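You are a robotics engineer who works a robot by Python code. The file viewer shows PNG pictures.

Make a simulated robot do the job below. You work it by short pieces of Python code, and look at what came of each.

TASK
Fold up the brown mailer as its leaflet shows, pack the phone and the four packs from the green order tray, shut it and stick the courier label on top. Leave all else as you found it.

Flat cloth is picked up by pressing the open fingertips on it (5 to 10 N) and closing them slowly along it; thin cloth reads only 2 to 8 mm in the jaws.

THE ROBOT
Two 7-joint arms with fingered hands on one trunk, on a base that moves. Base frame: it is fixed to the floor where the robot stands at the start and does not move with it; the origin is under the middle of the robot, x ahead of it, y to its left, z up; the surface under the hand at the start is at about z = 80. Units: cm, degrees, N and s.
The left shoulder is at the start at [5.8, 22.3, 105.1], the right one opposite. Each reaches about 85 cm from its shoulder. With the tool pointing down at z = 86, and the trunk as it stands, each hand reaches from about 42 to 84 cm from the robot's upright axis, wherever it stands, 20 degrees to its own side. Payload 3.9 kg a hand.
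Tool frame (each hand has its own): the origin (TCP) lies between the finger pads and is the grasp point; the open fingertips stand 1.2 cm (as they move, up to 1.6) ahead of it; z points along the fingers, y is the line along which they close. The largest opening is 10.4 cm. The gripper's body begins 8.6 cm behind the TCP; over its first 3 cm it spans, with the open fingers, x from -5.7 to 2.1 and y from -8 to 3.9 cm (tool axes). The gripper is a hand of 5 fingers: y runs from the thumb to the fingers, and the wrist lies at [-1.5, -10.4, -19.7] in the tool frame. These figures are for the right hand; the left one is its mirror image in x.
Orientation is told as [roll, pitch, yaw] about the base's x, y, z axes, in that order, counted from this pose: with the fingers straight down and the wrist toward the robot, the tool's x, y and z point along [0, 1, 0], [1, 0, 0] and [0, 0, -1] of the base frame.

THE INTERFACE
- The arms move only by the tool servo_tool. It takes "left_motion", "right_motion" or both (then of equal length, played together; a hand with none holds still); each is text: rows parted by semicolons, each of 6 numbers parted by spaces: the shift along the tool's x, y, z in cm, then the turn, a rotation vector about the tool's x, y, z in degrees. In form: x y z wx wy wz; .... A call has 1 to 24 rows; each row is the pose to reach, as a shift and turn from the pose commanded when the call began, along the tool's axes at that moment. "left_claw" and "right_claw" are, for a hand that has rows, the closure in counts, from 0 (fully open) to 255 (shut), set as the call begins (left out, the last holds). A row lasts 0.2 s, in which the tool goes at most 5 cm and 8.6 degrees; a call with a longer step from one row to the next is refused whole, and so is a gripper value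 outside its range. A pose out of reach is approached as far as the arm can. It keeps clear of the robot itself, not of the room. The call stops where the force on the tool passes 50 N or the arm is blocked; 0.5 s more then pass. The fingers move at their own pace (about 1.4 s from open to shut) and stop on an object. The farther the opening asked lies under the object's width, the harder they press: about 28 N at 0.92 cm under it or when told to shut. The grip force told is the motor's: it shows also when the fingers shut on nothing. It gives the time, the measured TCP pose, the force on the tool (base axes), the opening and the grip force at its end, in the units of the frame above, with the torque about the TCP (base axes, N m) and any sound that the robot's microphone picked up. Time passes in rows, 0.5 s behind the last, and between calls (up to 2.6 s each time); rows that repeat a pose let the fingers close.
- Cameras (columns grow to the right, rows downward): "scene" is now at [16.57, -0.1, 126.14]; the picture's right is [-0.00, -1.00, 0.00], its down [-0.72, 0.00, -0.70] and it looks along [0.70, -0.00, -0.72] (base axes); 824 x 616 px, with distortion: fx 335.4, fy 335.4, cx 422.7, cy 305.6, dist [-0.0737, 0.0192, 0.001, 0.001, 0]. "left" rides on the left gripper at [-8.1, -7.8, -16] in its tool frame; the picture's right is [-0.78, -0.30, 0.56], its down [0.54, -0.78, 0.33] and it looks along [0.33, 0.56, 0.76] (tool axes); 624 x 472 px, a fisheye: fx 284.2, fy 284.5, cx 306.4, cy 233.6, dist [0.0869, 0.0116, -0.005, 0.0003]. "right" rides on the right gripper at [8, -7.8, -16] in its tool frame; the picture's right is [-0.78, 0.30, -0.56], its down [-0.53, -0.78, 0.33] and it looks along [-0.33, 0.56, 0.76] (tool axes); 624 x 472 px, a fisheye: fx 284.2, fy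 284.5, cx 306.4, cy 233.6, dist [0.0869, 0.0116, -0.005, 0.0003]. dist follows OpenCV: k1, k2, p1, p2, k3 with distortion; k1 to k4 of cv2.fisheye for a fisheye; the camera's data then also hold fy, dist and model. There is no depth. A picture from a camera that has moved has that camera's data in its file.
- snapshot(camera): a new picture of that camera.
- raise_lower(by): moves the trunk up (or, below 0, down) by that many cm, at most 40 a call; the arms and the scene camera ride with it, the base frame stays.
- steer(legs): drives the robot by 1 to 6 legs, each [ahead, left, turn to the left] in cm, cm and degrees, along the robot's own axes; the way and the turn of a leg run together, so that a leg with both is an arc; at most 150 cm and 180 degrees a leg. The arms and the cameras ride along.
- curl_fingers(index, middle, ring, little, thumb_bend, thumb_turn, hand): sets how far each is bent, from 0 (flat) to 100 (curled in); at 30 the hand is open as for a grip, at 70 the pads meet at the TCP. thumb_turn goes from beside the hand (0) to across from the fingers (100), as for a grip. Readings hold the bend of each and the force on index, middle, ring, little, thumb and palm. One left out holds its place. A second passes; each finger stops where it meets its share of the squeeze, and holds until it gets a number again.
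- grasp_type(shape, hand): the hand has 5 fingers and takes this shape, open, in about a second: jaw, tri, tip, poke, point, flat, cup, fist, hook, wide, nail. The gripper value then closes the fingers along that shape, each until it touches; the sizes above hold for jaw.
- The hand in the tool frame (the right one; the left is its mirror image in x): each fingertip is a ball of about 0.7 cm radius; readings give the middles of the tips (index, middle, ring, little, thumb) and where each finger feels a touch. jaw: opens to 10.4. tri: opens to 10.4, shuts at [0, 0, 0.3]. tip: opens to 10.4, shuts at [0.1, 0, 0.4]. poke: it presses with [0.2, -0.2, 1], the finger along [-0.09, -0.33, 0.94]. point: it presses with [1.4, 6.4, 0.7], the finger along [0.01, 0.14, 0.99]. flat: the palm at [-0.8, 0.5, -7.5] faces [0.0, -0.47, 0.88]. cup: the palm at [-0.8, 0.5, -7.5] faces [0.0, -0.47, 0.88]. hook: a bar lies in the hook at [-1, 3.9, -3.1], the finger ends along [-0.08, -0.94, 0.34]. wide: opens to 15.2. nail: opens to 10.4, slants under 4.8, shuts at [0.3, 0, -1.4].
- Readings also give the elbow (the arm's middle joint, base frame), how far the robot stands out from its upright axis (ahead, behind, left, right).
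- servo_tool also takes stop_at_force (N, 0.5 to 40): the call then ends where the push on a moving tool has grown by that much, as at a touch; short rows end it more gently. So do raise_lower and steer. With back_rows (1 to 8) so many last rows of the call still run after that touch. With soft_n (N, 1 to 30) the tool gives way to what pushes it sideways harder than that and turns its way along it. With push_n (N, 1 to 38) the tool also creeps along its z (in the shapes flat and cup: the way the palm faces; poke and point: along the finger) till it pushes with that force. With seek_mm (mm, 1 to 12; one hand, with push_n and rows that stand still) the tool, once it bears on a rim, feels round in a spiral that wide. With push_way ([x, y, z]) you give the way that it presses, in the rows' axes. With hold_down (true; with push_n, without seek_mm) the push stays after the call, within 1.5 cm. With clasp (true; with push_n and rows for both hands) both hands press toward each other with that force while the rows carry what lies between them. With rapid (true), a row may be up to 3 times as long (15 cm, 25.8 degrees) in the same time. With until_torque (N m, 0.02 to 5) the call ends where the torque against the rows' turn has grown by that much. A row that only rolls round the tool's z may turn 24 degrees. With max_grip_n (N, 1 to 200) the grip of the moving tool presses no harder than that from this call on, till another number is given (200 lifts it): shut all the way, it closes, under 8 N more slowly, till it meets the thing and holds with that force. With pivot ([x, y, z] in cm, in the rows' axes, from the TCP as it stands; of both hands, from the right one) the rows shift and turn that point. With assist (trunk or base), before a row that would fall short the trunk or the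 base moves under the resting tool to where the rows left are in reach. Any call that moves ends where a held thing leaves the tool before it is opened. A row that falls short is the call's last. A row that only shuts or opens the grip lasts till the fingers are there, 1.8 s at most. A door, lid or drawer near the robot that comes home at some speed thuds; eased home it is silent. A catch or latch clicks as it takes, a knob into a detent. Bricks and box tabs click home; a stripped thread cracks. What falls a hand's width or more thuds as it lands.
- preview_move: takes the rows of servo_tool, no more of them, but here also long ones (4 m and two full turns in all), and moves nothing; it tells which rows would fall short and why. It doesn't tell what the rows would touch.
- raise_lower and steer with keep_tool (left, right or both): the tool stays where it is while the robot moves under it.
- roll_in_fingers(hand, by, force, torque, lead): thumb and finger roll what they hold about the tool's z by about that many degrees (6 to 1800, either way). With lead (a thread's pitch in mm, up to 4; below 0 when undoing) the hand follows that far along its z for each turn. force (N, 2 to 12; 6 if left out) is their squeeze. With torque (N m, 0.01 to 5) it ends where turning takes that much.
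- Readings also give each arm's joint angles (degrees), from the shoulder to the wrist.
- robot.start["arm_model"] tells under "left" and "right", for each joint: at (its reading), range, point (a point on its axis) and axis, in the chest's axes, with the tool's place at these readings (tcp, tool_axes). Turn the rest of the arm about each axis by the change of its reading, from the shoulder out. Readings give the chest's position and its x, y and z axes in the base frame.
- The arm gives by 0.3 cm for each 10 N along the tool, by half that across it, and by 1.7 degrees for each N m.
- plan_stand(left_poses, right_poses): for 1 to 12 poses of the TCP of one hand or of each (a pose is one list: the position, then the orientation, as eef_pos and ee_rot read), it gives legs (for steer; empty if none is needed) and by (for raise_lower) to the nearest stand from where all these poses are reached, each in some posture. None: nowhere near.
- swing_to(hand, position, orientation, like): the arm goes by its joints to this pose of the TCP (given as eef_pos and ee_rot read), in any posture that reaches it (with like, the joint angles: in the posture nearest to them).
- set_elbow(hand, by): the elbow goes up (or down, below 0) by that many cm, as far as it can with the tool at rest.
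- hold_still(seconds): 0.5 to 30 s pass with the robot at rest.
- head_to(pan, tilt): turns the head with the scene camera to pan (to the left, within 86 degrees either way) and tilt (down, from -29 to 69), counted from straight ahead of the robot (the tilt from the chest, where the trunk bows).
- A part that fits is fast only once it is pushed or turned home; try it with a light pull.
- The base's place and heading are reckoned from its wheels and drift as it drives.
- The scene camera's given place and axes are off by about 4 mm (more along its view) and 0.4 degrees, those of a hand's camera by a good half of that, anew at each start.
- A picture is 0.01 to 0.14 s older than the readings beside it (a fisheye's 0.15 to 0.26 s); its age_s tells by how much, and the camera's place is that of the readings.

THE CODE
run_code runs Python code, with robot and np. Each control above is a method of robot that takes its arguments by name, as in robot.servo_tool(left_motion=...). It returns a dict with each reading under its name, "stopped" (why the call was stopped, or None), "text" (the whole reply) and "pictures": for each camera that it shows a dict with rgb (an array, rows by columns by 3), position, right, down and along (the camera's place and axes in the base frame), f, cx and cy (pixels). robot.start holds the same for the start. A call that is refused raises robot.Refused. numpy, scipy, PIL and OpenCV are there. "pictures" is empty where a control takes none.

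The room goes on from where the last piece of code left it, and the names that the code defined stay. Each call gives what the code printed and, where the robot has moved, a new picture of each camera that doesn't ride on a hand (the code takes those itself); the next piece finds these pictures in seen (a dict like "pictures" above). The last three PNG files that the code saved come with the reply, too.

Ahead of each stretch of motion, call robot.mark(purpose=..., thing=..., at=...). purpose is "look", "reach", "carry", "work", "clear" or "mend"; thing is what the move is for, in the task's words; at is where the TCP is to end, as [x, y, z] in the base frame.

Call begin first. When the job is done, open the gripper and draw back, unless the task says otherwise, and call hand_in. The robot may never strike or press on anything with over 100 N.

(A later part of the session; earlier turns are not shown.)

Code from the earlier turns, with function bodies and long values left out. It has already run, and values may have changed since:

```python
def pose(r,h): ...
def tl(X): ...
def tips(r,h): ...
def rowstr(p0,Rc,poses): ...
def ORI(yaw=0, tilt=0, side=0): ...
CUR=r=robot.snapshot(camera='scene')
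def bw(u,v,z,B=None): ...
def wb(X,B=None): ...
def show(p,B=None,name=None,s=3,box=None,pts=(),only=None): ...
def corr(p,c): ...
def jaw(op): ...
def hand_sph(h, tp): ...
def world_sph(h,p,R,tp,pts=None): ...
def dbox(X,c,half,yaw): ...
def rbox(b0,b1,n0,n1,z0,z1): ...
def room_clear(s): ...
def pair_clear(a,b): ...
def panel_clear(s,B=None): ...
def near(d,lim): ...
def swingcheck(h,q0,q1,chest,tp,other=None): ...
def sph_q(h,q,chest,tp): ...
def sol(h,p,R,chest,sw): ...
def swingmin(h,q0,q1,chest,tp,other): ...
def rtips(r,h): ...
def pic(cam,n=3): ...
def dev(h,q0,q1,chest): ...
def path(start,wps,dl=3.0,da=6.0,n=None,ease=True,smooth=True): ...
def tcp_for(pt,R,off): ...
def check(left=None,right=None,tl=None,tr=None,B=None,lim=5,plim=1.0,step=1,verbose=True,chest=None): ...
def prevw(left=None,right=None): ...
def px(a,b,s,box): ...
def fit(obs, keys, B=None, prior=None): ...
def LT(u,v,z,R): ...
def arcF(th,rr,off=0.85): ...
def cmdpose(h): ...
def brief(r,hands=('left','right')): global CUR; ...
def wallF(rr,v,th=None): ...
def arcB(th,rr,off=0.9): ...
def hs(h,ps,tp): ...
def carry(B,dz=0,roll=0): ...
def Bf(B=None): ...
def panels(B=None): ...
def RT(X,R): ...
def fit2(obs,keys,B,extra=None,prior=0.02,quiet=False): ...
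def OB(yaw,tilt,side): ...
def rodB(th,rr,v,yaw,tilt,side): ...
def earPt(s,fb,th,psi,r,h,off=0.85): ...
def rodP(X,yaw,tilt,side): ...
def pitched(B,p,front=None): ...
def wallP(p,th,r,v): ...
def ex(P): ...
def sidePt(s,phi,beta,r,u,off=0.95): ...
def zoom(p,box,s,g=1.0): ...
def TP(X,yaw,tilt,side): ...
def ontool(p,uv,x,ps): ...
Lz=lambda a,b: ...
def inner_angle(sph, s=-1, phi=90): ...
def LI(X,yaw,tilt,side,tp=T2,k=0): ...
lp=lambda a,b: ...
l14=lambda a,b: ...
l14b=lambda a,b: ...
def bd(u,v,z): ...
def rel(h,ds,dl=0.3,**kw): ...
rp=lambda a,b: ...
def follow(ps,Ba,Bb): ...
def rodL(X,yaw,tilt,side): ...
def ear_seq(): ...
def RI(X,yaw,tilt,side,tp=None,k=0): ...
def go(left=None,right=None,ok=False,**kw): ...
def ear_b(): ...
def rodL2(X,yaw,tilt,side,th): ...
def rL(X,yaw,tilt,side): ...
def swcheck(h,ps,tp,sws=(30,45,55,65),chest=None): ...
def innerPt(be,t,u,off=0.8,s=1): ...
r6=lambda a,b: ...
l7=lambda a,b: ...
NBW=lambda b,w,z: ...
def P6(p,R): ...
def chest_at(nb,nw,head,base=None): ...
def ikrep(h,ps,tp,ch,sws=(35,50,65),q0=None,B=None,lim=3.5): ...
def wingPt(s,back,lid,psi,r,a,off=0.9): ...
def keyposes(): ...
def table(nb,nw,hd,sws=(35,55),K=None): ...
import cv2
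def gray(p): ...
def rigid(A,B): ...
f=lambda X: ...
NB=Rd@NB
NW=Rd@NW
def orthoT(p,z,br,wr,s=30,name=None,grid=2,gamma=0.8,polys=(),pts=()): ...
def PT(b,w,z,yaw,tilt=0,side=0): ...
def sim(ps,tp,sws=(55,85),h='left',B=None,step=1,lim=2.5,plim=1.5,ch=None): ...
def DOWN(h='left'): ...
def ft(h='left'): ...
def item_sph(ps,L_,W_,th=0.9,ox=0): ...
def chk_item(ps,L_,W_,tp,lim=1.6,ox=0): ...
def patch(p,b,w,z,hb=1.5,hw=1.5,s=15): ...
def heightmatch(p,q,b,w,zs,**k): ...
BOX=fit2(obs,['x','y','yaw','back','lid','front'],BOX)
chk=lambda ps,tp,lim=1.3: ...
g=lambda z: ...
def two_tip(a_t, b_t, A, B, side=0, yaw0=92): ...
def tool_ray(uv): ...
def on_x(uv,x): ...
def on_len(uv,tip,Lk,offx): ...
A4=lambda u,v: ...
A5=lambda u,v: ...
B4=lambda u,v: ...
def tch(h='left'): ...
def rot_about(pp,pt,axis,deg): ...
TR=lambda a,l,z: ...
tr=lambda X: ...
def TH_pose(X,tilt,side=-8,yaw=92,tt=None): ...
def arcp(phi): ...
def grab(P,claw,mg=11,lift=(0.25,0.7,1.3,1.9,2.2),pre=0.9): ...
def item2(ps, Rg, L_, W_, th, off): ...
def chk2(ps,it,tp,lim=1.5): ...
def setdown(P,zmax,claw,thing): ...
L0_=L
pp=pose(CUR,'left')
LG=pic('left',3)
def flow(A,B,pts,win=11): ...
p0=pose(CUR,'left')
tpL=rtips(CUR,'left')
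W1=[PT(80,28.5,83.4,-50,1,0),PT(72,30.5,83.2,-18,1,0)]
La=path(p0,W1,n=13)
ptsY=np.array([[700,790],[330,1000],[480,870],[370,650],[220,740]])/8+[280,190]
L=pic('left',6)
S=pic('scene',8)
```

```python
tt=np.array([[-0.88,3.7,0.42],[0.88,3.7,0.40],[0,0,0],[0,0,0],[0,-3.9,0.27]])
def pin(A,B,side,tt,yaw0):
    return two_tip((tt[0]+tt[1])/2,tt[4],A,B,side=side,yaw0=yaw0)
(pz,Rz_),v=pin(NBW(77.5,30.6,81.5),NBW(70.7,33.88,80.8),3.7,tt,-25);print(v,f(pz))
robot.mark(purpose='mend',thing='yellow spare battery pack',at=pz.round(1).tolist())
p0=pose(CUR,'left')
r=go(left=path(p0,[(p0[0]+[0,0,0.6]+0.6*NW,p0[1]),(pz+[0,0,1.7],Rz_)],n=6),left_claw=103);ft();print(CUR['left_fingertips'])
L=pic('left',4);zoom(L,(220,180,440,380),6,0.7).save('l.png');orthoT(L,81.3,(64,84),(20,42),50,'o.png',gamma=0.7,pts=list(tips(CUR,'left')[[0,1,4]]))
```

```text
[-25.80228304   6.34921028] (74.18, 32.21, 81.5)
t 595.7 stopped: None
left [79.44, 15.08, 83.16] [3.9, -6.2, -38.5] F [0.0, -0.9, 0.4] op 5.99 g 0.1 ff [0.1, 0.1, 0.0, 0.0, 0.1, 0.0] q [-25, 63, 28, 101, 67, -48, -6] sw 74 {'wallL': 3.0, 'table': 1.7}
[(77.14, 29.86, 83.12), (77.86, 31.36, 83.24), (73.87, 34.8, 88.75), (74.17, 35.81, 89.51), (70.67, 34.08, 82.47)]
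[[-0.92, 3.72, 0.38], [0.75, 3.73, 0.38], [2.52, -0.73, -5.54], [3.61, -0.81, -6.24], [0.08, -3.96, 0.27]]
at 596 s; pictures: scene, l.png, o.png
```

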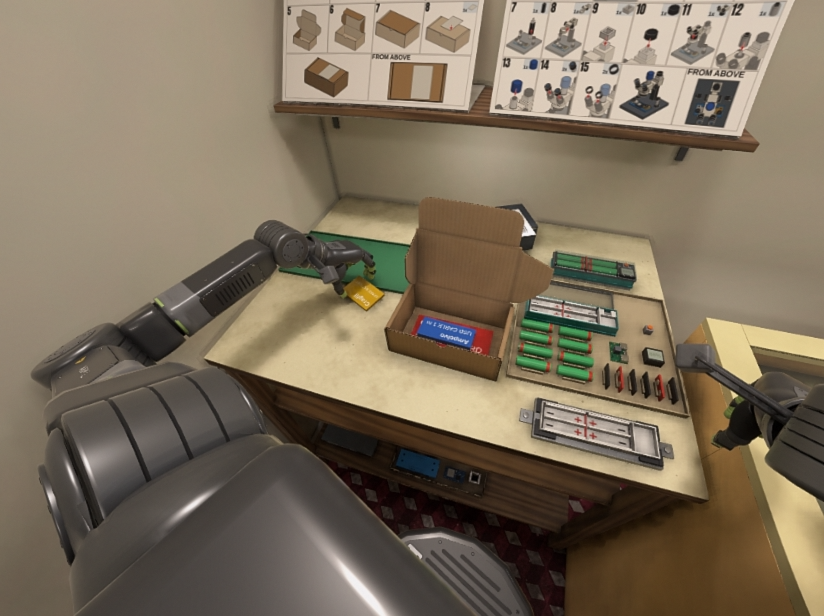

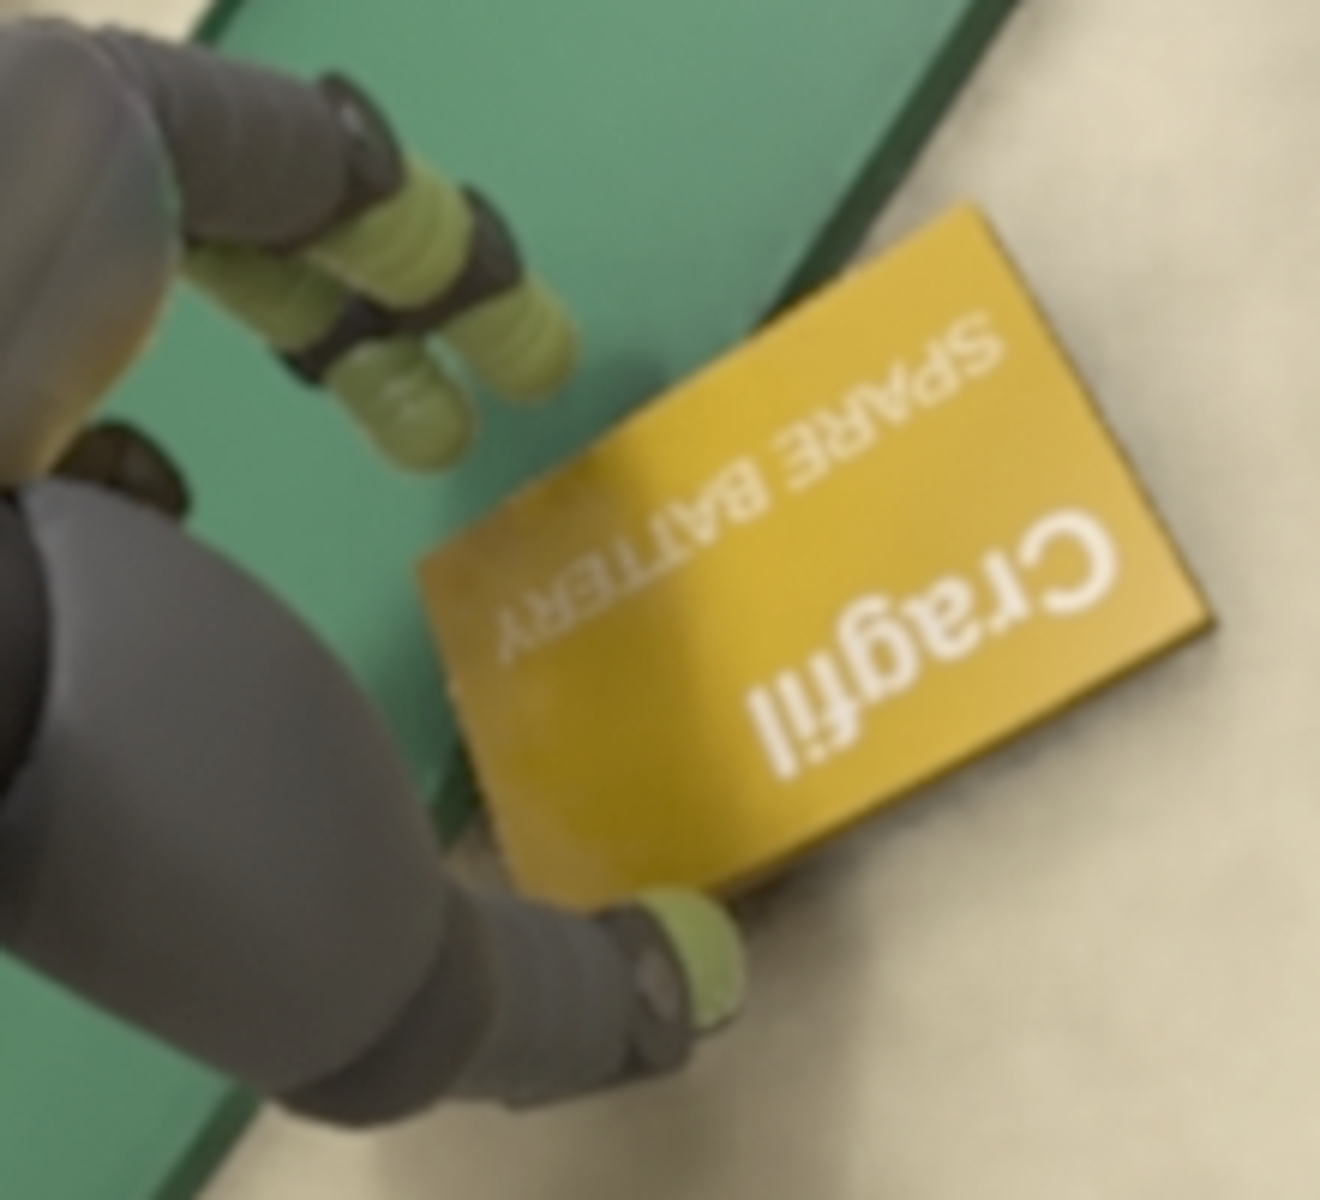

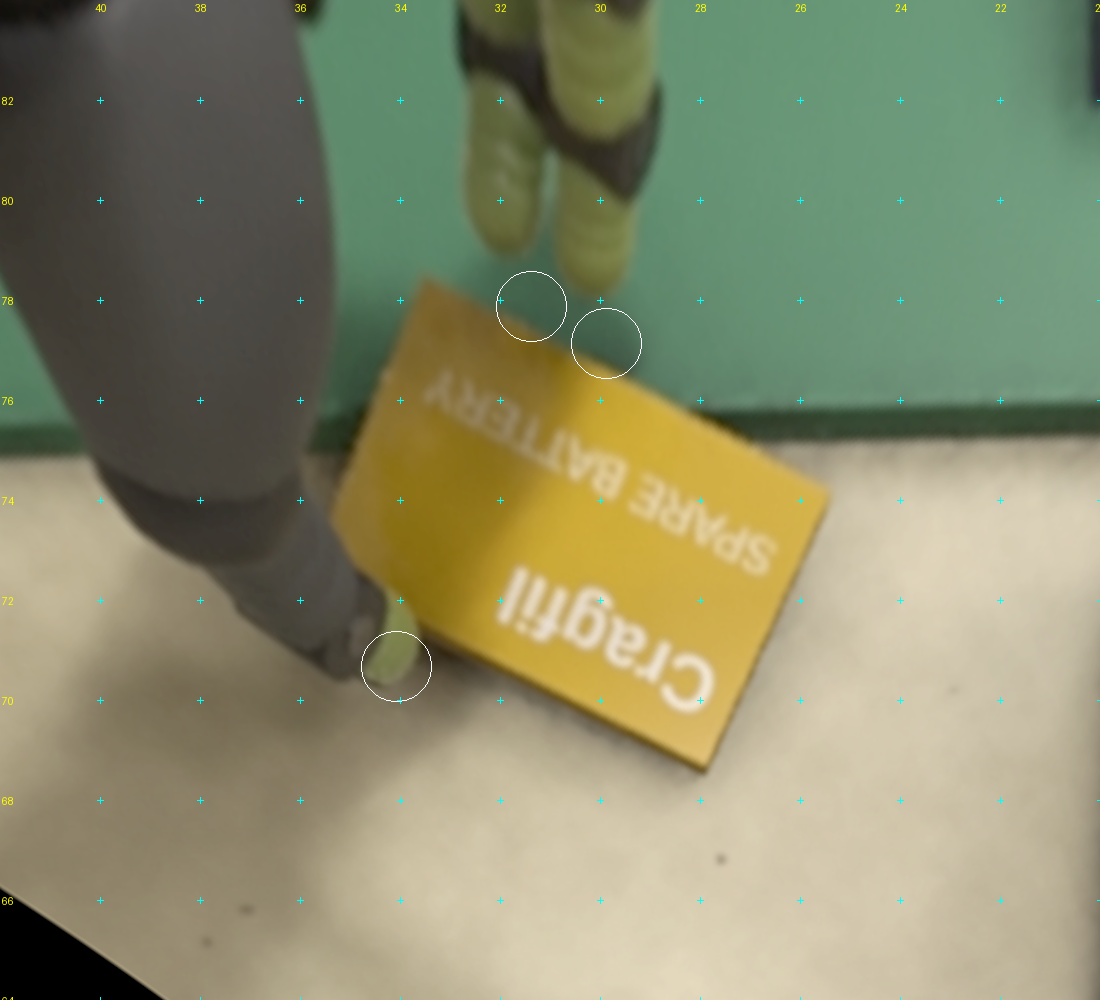

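```python
P=(pz+0.12*NB-0.12*NW,Rz_)
r=go(left=path(pose(CUR,'left'),[(P[0]+[0,0,0.6],P[1])],n=3))
r=go(left=path(pose(CUR,'left'),[(P[0]-[0,0,0.5],P[1])],n=6,ease=False),stop_at_force=3.0);ft();tch()
pp=pose(CUR,'left')
r=go(left=[(pp[0]-[0,0,0.05],pp[1])]*5,keep=True,prev=False,left_claw=140,max_grip_n=12);ft();tch()
L0_=pic('left',2);zoom(L0_,(220,180,440,380),6,0.7).save('l.png')
```

```text
t 596.8 stopped: None
left [79.59, 14.66, 82.03] [3.6, -6.6, -39.1] F [-1.1, -0.6, 1.3] op 6.13 g 0.1 ff [0.0, 0.1, 0.0, 0.0, 0.3, 0.1] q [-23, 63, 25, 100, 67, -46, -7] sw 74 {'table': 0.5}
  > left_touch: [-, -, -, -, [-0.05, -3.31, 0.74]]
t 598.3 stopped: stopped in row 5 (left hand): the force on the tool changed by as much as was asked; the commanded pose now lies on the row's line, as far along as the tool got
left [79.49, 14.78, 81.59] [3.7, -6.0, -38.5] F [-0.5, 0.3, 1.0] op 6.14 g 0.1 ff [0.1, 0.0, 0.0, 0.0, 1.0, 0.0] q [-23, 63, 24, 100, 66, -47, -6] sw 74 {'table': 0.1}
  > left_touch: [-, -, -, -, [-0.4, -4.31, 1.1]]
[(77.25, 29.58, 81.54), (77.98, 31.08, 81.65), (74.01, 34.53, 87.17), (74.32, 35.54, 87.93), (70.85, 33.68, 80.87)]
4 touch (70.37, 33.52, 80.02) rel (-0.48, -0.16, -0.85) below horiz 59.3 F 1.0
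t 600.1 stopped: None
left [79.49, 14.85, 81.53] [3.7, -6.0, -38.5] F [-0.66, 0.68, 2.25] op 5.19 g 12.2 ff [5.2, 6.1, 0.0, 0.0, 13.5, 0.0] q [-23, 63, 24, 100, 66, -46, -7] sw 74 {'table': 0.2}
  > left_touch: [[-0.83, 2.78, 0.43], [0.93, 2.79, 0.39], -, -, [-0.13, -3.1, 0.43]]
[(76.85, 29.9, 81.39), (77.69, 31.47, 81.48), (74.0, 34.51, 87.97), (74.33, 35.53, 88.62), (71.16, 33.6, 80.93)]
0 touch (76.44, 30.13, 81.34) rel (-0.41, 0.23, -0.05) below horiz 5.8 F 5.2
1 touch (77.2, 31.72, 81.49) rel (-0.5, 0.25, 0.01) below horiz -1.3 F 6.1
4 touch (71.47, 33.3, 80.77) rel (0.31, -0.29, -0.16) below horiz 20.1 F 13.5
at 600 s; pictures: scene, l.png
```

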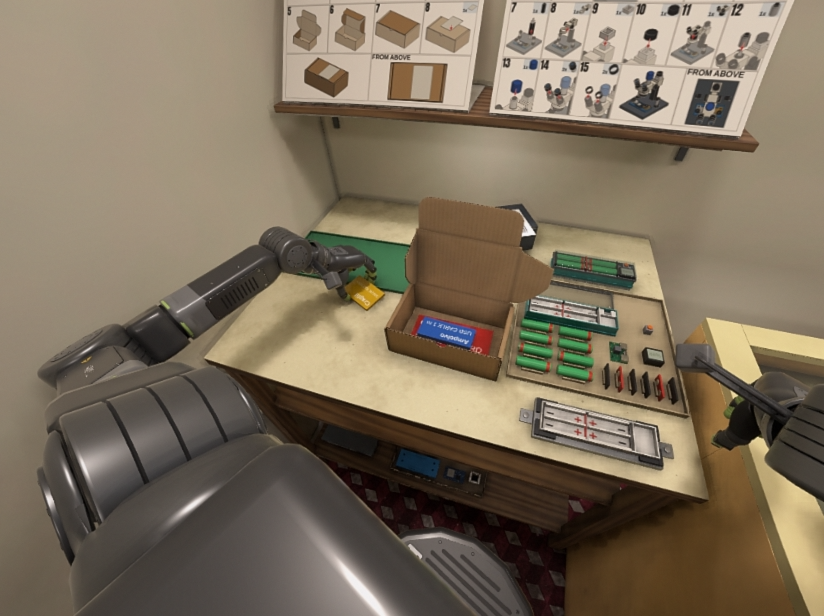

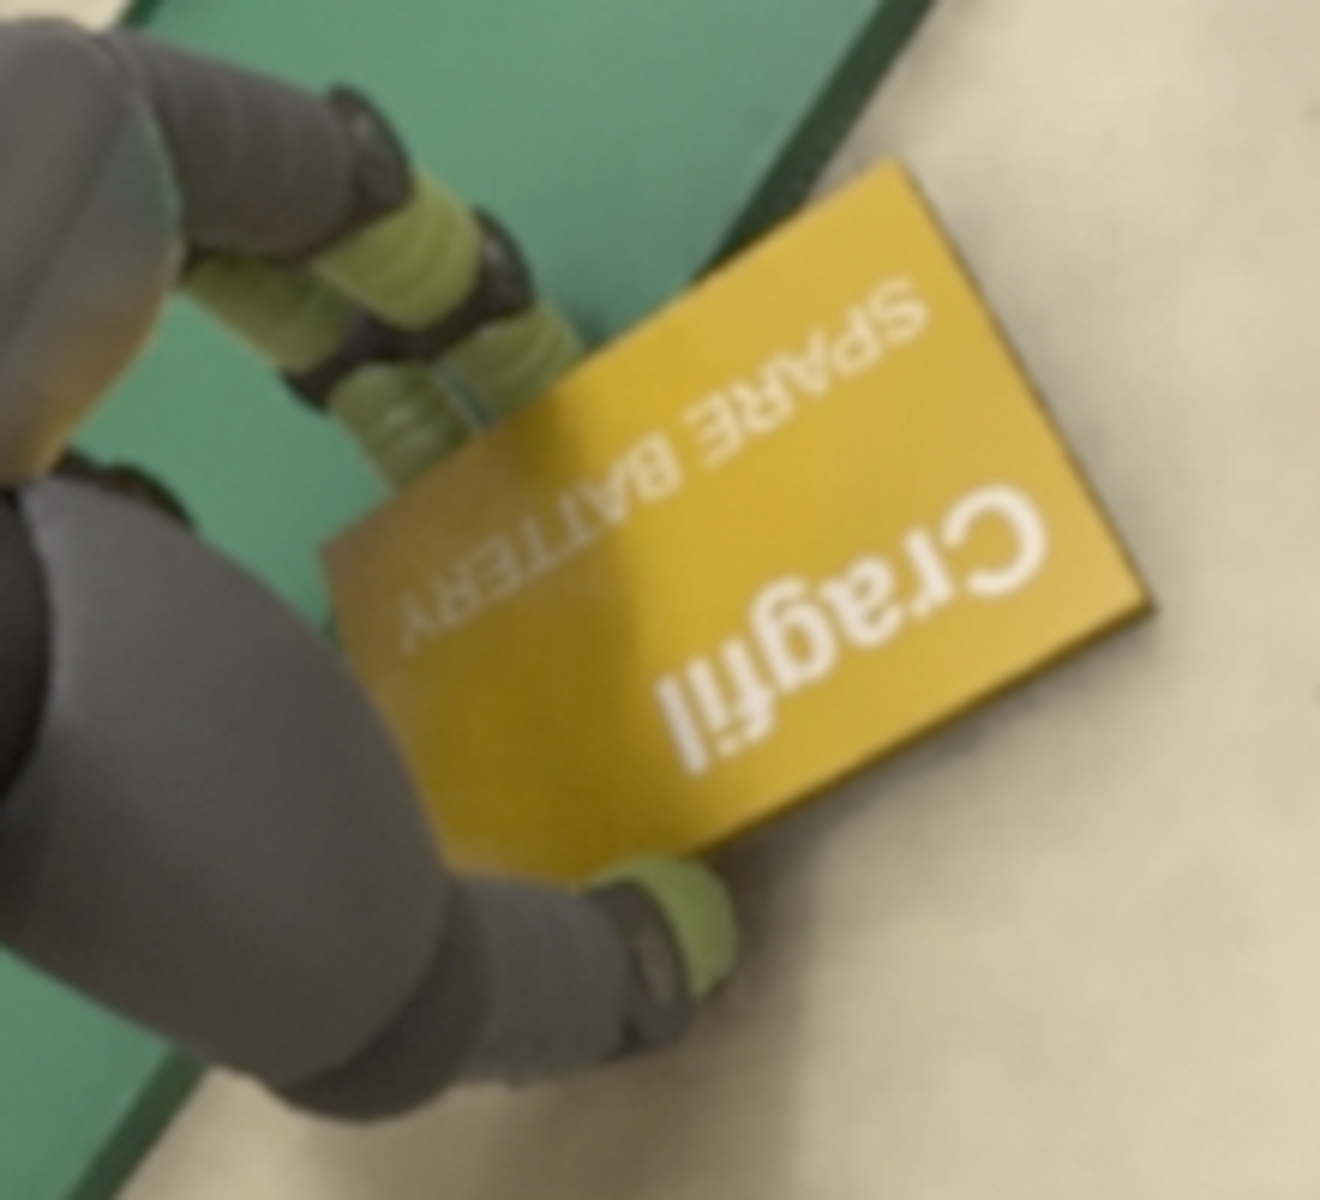

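```python
pp=pose(CUR,'left')
robot.mark(purpose='carry',thing='yellow spare battery pack',at=bw(0,1.8,4.2).round(1).tolist())
r=go(left=[(pp[0]+[0,0,z],pp[1]) for z in (0.3,0.7,1.2,1.6,1.7)],keep=True,prev=False,ok=True);ft();tch();print(CUR['left_fingertips'])
LG=pic('left',3);zoom(LG,(220,180,440,380),6,0.7).save('l.png')
ptsY=np.array([[990,540],[700,730],[830,630],[680,460],[500,570],[890,320]])/6+[220,180]
print(flow(L0_,LG,ptsY))
p0=pose(CUR,'left')
r=go(left=path(p0,[PT(70,31,83.2,-14,4,3.7)],n=8),ok=True);tch()
L=pic('left',3);print(flow(LG,L,ptsY));zoom(L,(220,180,440,380),6,0.7).save('o.png')
```

```text
t 601.3 stopped: None
left [79.49, 14.87, 83.24] [3.9, -6.2, -38.6] F [-0.8, 0.4, -0.8] op 5.2 g 11.8 ff [5.1, 6.5, 0.1, 0.0, 11.6, 0.0] q [-24, 63, 27, 101, 67, -49, -6] sw 74 {'wallL': 3.0, 'table': 1.8}
  > left_touch: [[-0.9, 2.84, 0.36], [0.92, 2.91, 0.4], -, -, [-0.05, -2.95, 0.22]]
[(76.84, 29.92, 83.11), (77.69, 31.49, 83.21), (74.1, 34.44, 89.88), (74.48, 35.56, 90.3), (71.14, 33.72, 82.58)]
0 touch (76.45, 30.06, 83.13) rel (-0.39, 0.14, 0.02) below horiz -3.1 F 5.1
1 touch (77.3, 31.67, 83.22) rel (-0.39, 0.19, 0.01) below horiz -1.7 F 6.5
4 touch (71.61, 33.33, 82.7) rel (0.47, -0.39, 0.11) below horiz -10.7 F 11.6
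[[-0.86, 3.25, 0.43], [0.92, 3.34, 0.46], [2.5, -0.43, -6.57], [3.7, -0.53, -6.92], [0.09, -3.55, 0.28]]
[[0.11, 1.5], [-0.29, 0.96], [-0.05, 0.97], [0.45, 0.67], [-0.23, 0.24], [1.12, 1.37]]
t 603.3 stopped: None
left [75.22, 14.7, 83.2] [3.2, -4.2, -26.8] F [0.5, 0.4, -0.5] op 5.2 g 12.3 ff [5.1, 6.4, 0.1, 0.0, 11.6, 0.0] q [-28, 57, 32, 114, 50, -58, 15] sw 69 {'table': 1.9}
  > left_touch: [[-0.84, 2.83, 0.41], [0.97, 2.73, 0.39], -, -, [0.06, -2.99, 0.18]]
0 touch (72.69, 29.5, 82.95) rel (-0.4, 0.12, -0.01) below horiz 1.3 F 5.1
1 touch (73.02, 31.28, 83.07) rel (-0.58, 0.19, 0.03) below horiz -2.6 F 6.4
4 touch (67.25, 31.77, 82.81) rel (0.53, -0.17, 0.14) below horiz -14.1 F 11.6
[[0.04, 0.16], [-0.07, -0.32], [0.03, 0.09], [0.06, 0.16], [0.23, -0.16], [0.14, 0.17]]
at 603 s; pictures: scene, l.png, o.png
```

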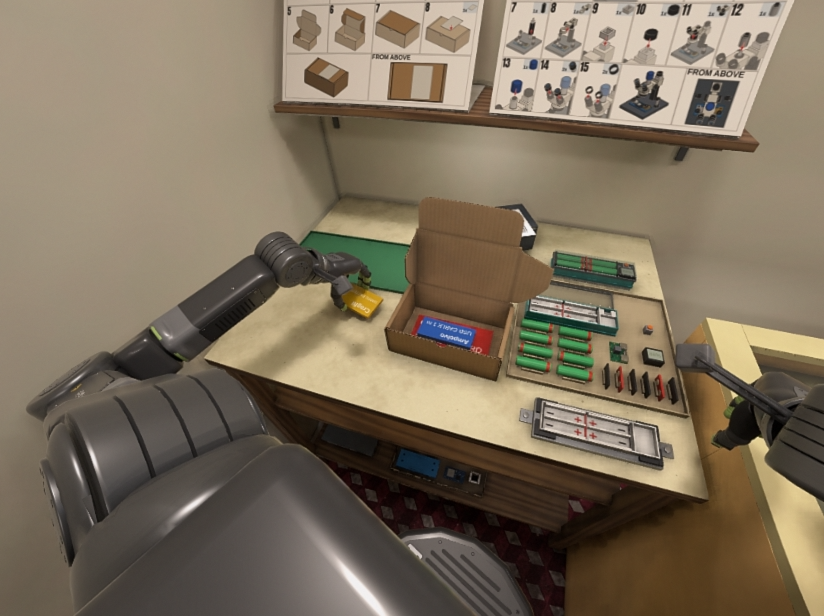

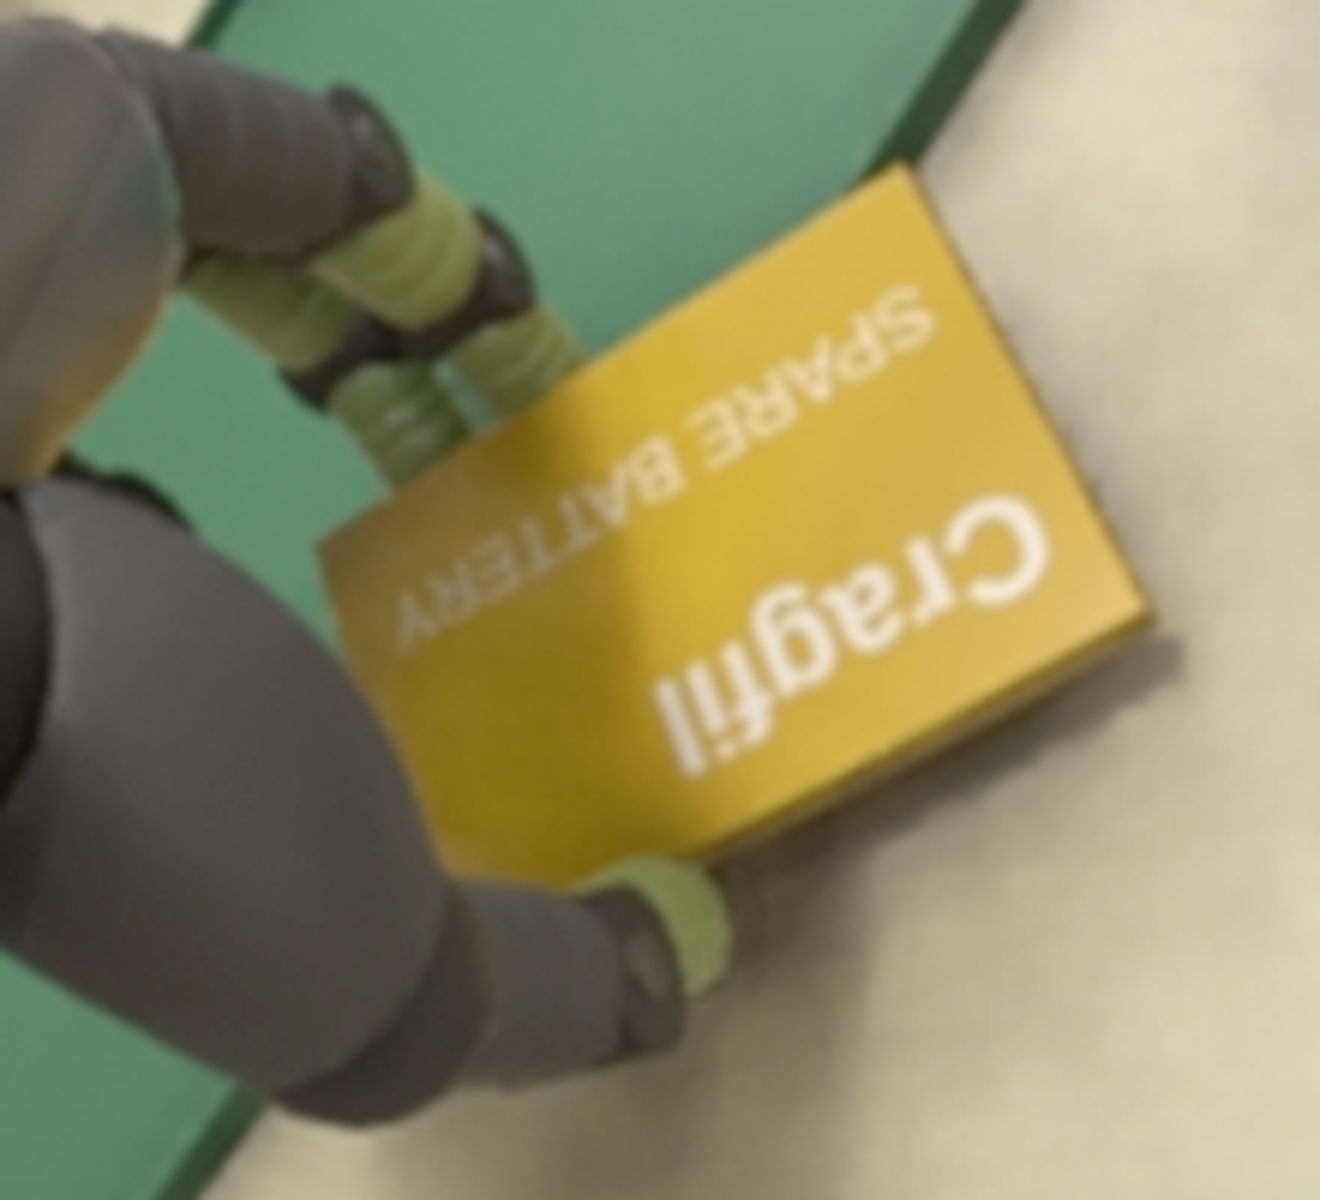

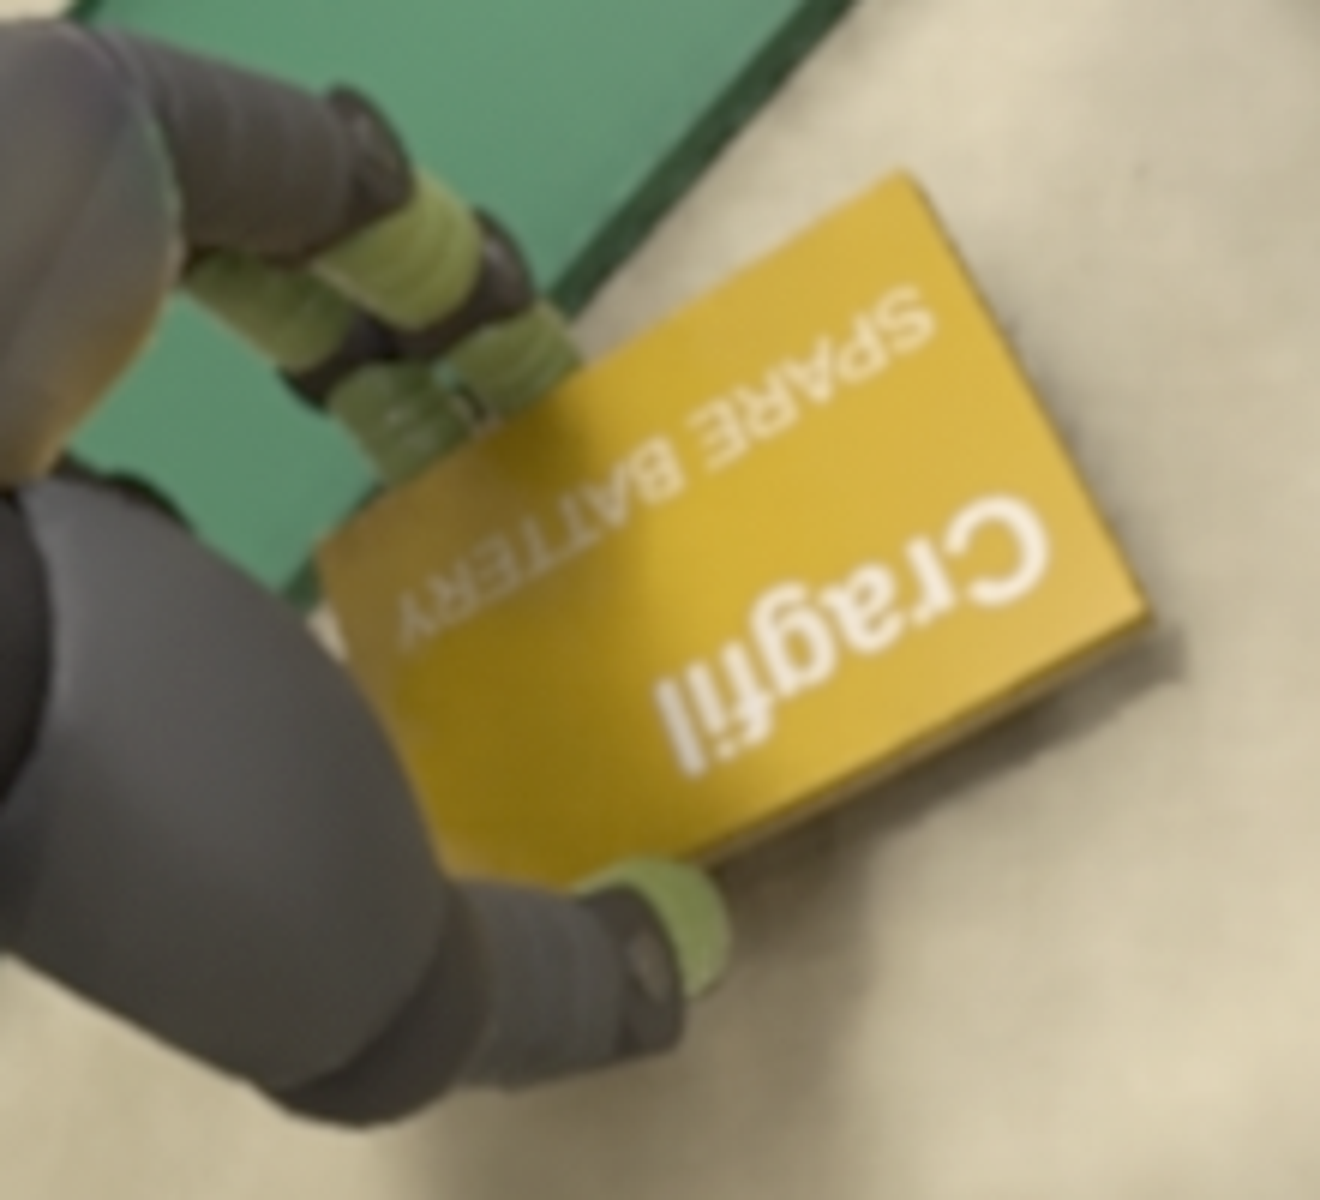

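```python
IT=(ORI(0,-1.4,0.5),8.6,5.65,0.7,(-2.05,-0.1,0.85))
p0=pose(CUR,'left');tpL=rtips(CUR,'left')
W=[PT(66.5,30,87.5,-5,1,2),TP((-3.0,19,10),3,-1,1),TP((-4.4,13,10.1),5,-2,1),TP((-4.4,6.5,10.1),5,-2,1),TP((-2.6,2.3,10.0),2,-1.4,0.5),TP((0.1,1.5,8.5),0,-1.4,0.5),TP((0.25,1.5,5.4),0,-1.4,0.5)]
La=path(p0,W,n=24);chk2(La,IT,tpL,1.3)
print(max(np.linalg.norm(a[0]-b[0]) for a,b in zip(La,La[1:])))
r=go(left=La);tch();print(np.round(wb(pose(CUR,'left')[0]),2))
L=pic('left',2);show(L,BOX,'l.png',2,only=['base']);print(flow(LG,L,ptsY))
```

```text
13 [-4.7  8.7 10.1] item {} hand {'wingL': (1.2, 10)}
1.9860646222661549
t 609.3 stopped: None
left [66.95, -5.23, 85.36] [0.9, 1.3, -15.2] F [0.0, -0.1, 0.8] op 5.15 g 11.8 ff [5.2, 6.0, 0.0, 0.0, 11.0, 0.1] q [25, 55, -28, 128, 29, -93, 62] sw 62 {}
  > left_touch: [[-1.02, 2.81, 0.37], [0.78, 2.78, 0.33], -, -, [0.08, -3.03, 0.26]]
0 touch (69.22, 8.58, 84.91) rel (-0.45, -0.14, 0.07) below horiz -8.2 F 5.2
1 touch (69.27, 10.38, 84.98) rel (-0.53, 0.03, 0.1) below horiz -11.0 F 6.0
4 touch (63.43, 9.93, 85.17) rel (0.52, -0.03, 0.01) below horiz -0.9 F 11.0
[0.35 1.48 5.36]
[[-0.39, 0.07], [-8.07, -60.22], [-0.08, 0.08], [-0.59, -0.03], [0.15, -0.21], [-0.06, -0.24]]
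at 609 s; pictures: scene, l.png
```

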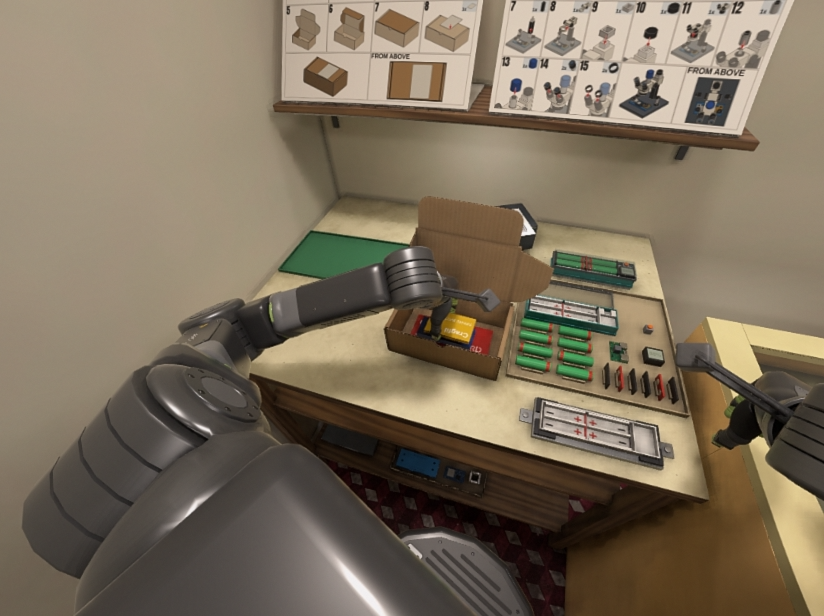

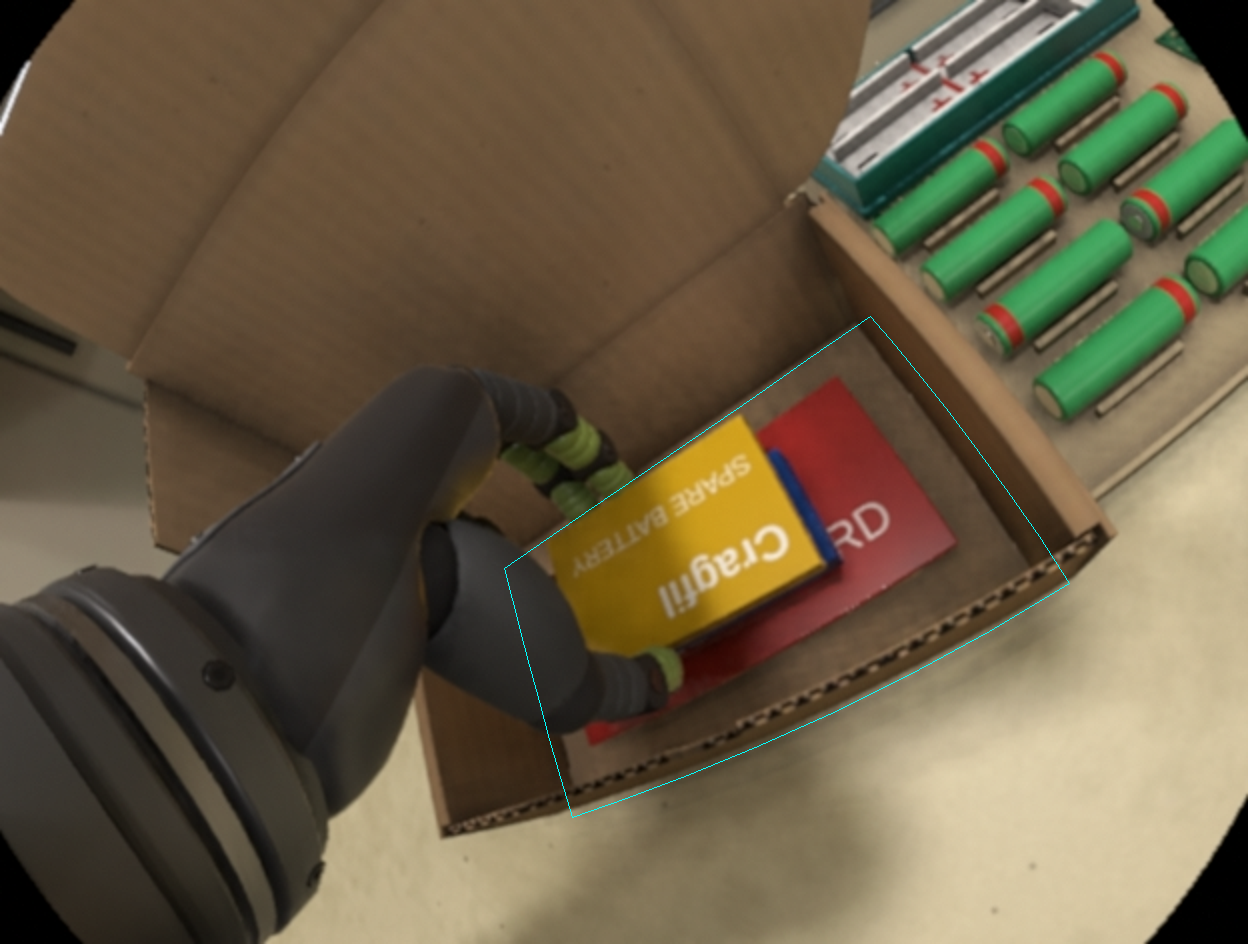

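```python
setdown(TP((0.25,1.5,3.3),0,-1.4,0.5),4.5,90,'yellow spare battery pack')
L=pic('left',2);show(L,BOX,'l.png',2,only=['base'])
p0=pose(CUR,'left');tpL=rtips(CUR,'left')
Wo=[TP((0.1,1.4,7.9),0,-1,0),TP((-1.8,2.0,9.9),2,-1,0),TP((-4.8,6.5,9.9),5,-2,0),TP((-4.8,13,9.9),5,-2,0),PT(68,29,89,-10,0,0)]
Wy=[PT(77.5,28.5,87,-48,1,4),PT(85,22.5,85,-80,3,8),PT(86.9,18.3,84.0,-90,4,9)]
La=path(p0,Wo,n=18,ease=False);Lb=path(Wo[-1],Wy+[PT(86.9,18.3,81.8,-90,4,9)],n=18);chk(La+Lb,tpL,1.5);sim(Lb,tpL,sws=(55,75),step=3,plim=4)
print(robot.preview_move(left_motion=rowstr(*p0,Wo+Wy+[PT(86.9,18.3,81.8,-90,4,9)]))['text'][:250])
```

```text
t 611.7 stopped: stopped in row 9 (left hand): the force on the tool changed by as much as was asked; the commanded pose now lies on the row's line, as far along as the tool got
left [66.67, -5.17, 83.75] [0.3, 1.4, -15.3] F [0.4, -0.7, 1.4] op 5.12 g 12.6 ff [5.7, 5.8, 0.0, 0.0, 11.3, 0.0] q [22, 55, -28, 127, 28, -90, 63] sw 63 {'table': 2.5}
  > left_touch: [[-0.85, 2.78, 0.38], [0.76, 2.76, 0.37], -, -, [0.0, -2.96, 0.33]]
[0.07 1.46 3.75]
0 touch (68.91, 8.74, 83.3) rel (-0.47, 0.03, 0.06) below horiz -7.5 F 5.7
1 touch (68.96, 10.35, 83.32) rel (-0.55, 0.01, 0.06) below horiz -6.6 F 5.8
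4 touch (63.21, 9.84, 83.49) rel (0.55, -0.08, -0.07) below horiz 7.6 F 11.3
t 612.8 stopped: None
left [66.81, -5.03, 83.91] [0.2, 1.7, -15.2] F [0.6, -0.3, 0.7] op 6.65 g 0.1 ff [0.0, 0.0, 0.0, 0.0, 0.0, 0.0] q [22, 55, -28, 127, 28, -90, 63] sw 63 {'table': 2.7}
0 [0.2 1.5 5.7] {'front': (1.3, 30), 'back': (1.3, 9), 'lid': (1.3, 9)}
1 [0.1 1.4 7.2] {'front': (1.4, 28)}
7 [-4.9  6.9  9.9] {'wingL': (1.4, 10)}
8 [-5.1  8.5  9.9] {'wingL': (1.3, 10), 'pL': (1.4, 7), 'iL': (1.4, 7)}
9 [-5.1 10.2  9.9] {'wingL': (1.4, 3)}
0 (68.8, 29.2, 88.8) d36  | 55: J4:26  | 75: J4:26 {'wallL': 1.5}  [-36, 67, 41, 118, 59, -64, 24]
3 (71.7, 29.4, 88.3) d40  | 55: J4:35  | 75: J4:35 {'wallL': 1.9}  [-27, 69, 34, 109, 68, -60, 6]
6 (75.6, 28.9, 87.5) d45  | 55: J6:42  | 75: J4:48   [-8, 72, 15, 96, 81, -58, -19]
9 (80.1, 27.4, 86.4) d51  | 55: J6:41  | 75: J6:54   [27, 71, -19, 78, 96, -61, -49]
12 (84.2, 23.8, 85.3) d57  | 55: J6:38  | 75: J6:48   [55, 64, -46, 59, 107, -67, -73]
15 (86.8, 18.6, 84.3) d60  | 55: J6:35  | 75: J4:40   [68, 52, -59, 42, 113, -72, -90]
17 (86.9, 18.3, 81.8) d61  | 55: J4:34  | 75: J4:34   [67, 49, -59, 36, 114, -73, -96]
every row is in reach
left fingertips at the last pose, as now bent (base frame): [[87.1, -5.3, 81.6], [88.7, -5.7, 81.9], [90.5, -0.8, 88.3], [91.6, -1.0, 89.0], [89.8, 2.5, 81.3]]
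at 613 s; pictures: scene, l.png
```

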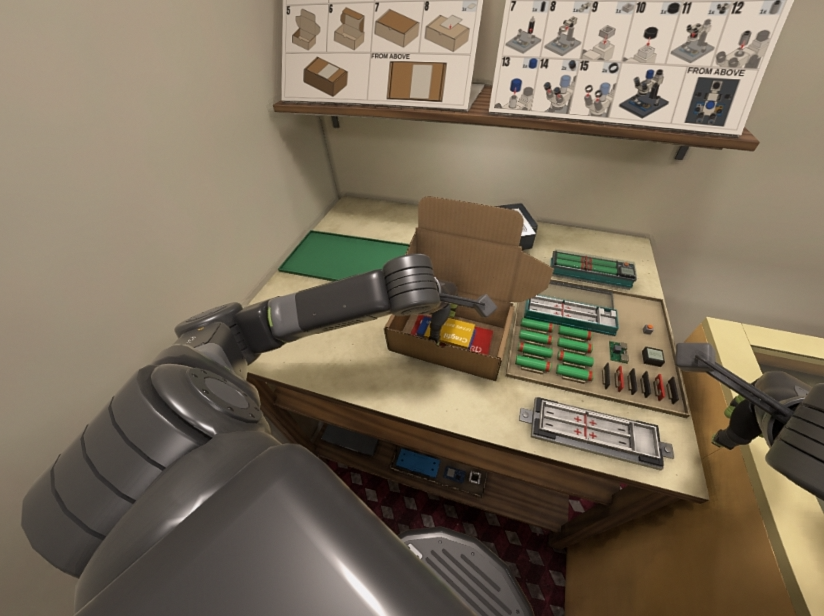

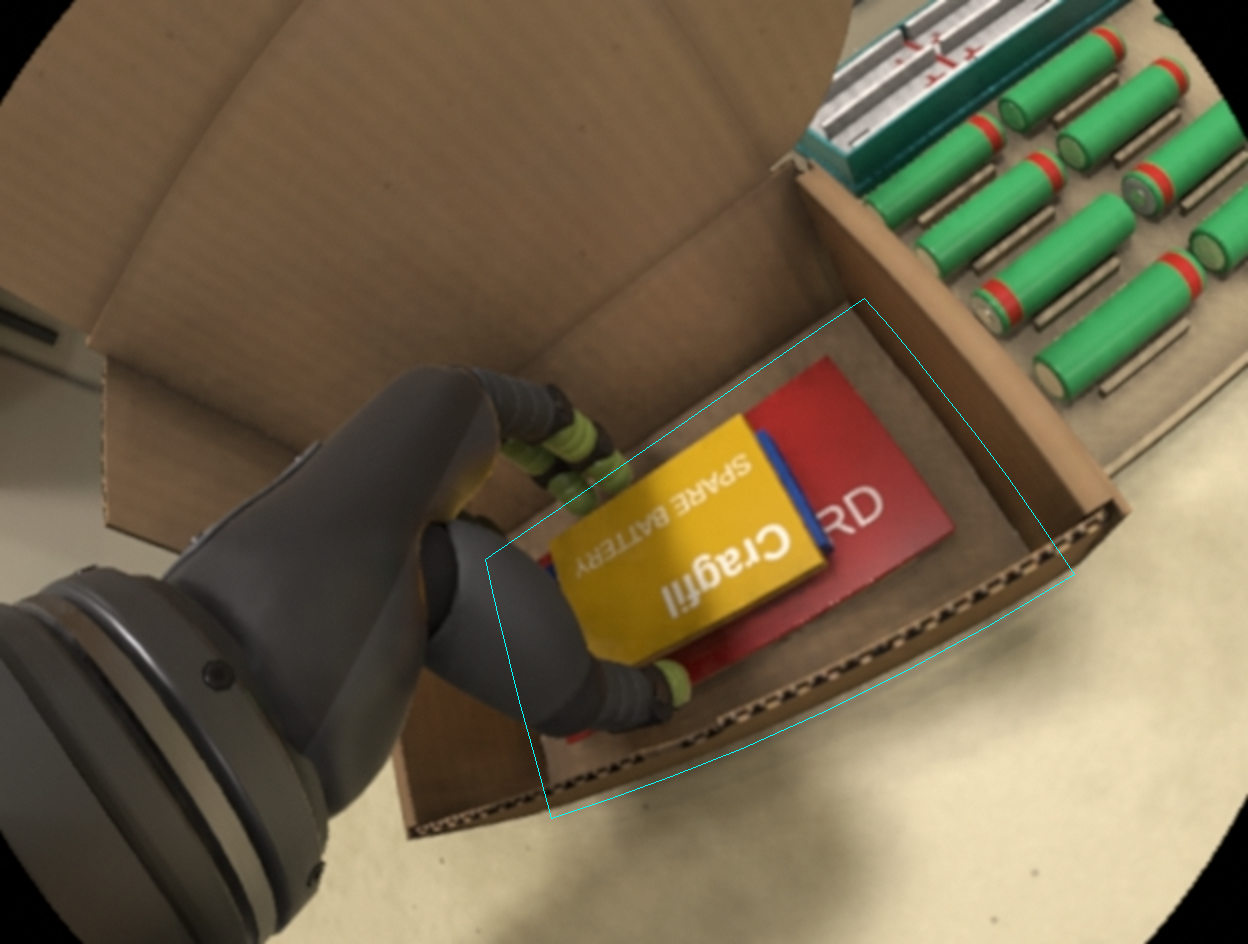

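```python
robot.mark(purpose='reach',thing='purple earphones pack',at=NBW(87,18.5,81.7).round(1).tolist())
r=go(left=La)
Wy=[PT(77.5,28.5,87,-48,1,4),PT(85,22.5,85,-80,3,7),PT(87.0,17.6,83.7,-90,3,7.5)]
r=go(left=path(pose(CUR,'left'),Wy,n=19));ft();print(CUR['left_fingertips'])
L=pic('left',4);zoom(L,(150,100,560,440),3,0.7).save('l.png');orthoT(L,81.6,(74,96),(8,30),48,'o.png',gamma=0.7,pts=list(tips(CUR,'left')[[0,1,4]]));LPu=L
```

```text
t 617.7 stopped: None
left [72.6, 13.05, 88.92] [0.3, 0.1, -23.0] F [-0.6, -1.2, 0.7] op 6.72 g 0.1 ff [0.1, 0.1, 0.0, 0.1, 0.0, 0.0] q [-30, 62, 39, 121, 55, -70, 26] sw 69 {'wallL': 2.5}
t 623.0 stopped: None
left [89.0, -1.99, 83.92] [7.6, -3.2, -102.8] F [-0.3, 0.0, -0.3] op 6.72 g 0.1 ff [0.0, 0.0, 0.1, 0.0, 0.0, 0.0] q [61, 42, -24, 37, 82, -85, -92] sw 43 {'table': 2.7}
[(86.33, 13.78, 83.66), (88.11, 13.66, 83.87), (88.97, 18.84, 89.61), (89.97, 18.92, 90.45), (87.33, 21.93, 83.41)]
[[-0.98, 3.95, 0.35], [0.81, 4.09, 0.39], [2.46, -0.77, -5.46], [3.56, -0.8, -6.17], [0.04, -4.19, 0.28]]
at 623 s; pictures: scene, l.png, o.png
```

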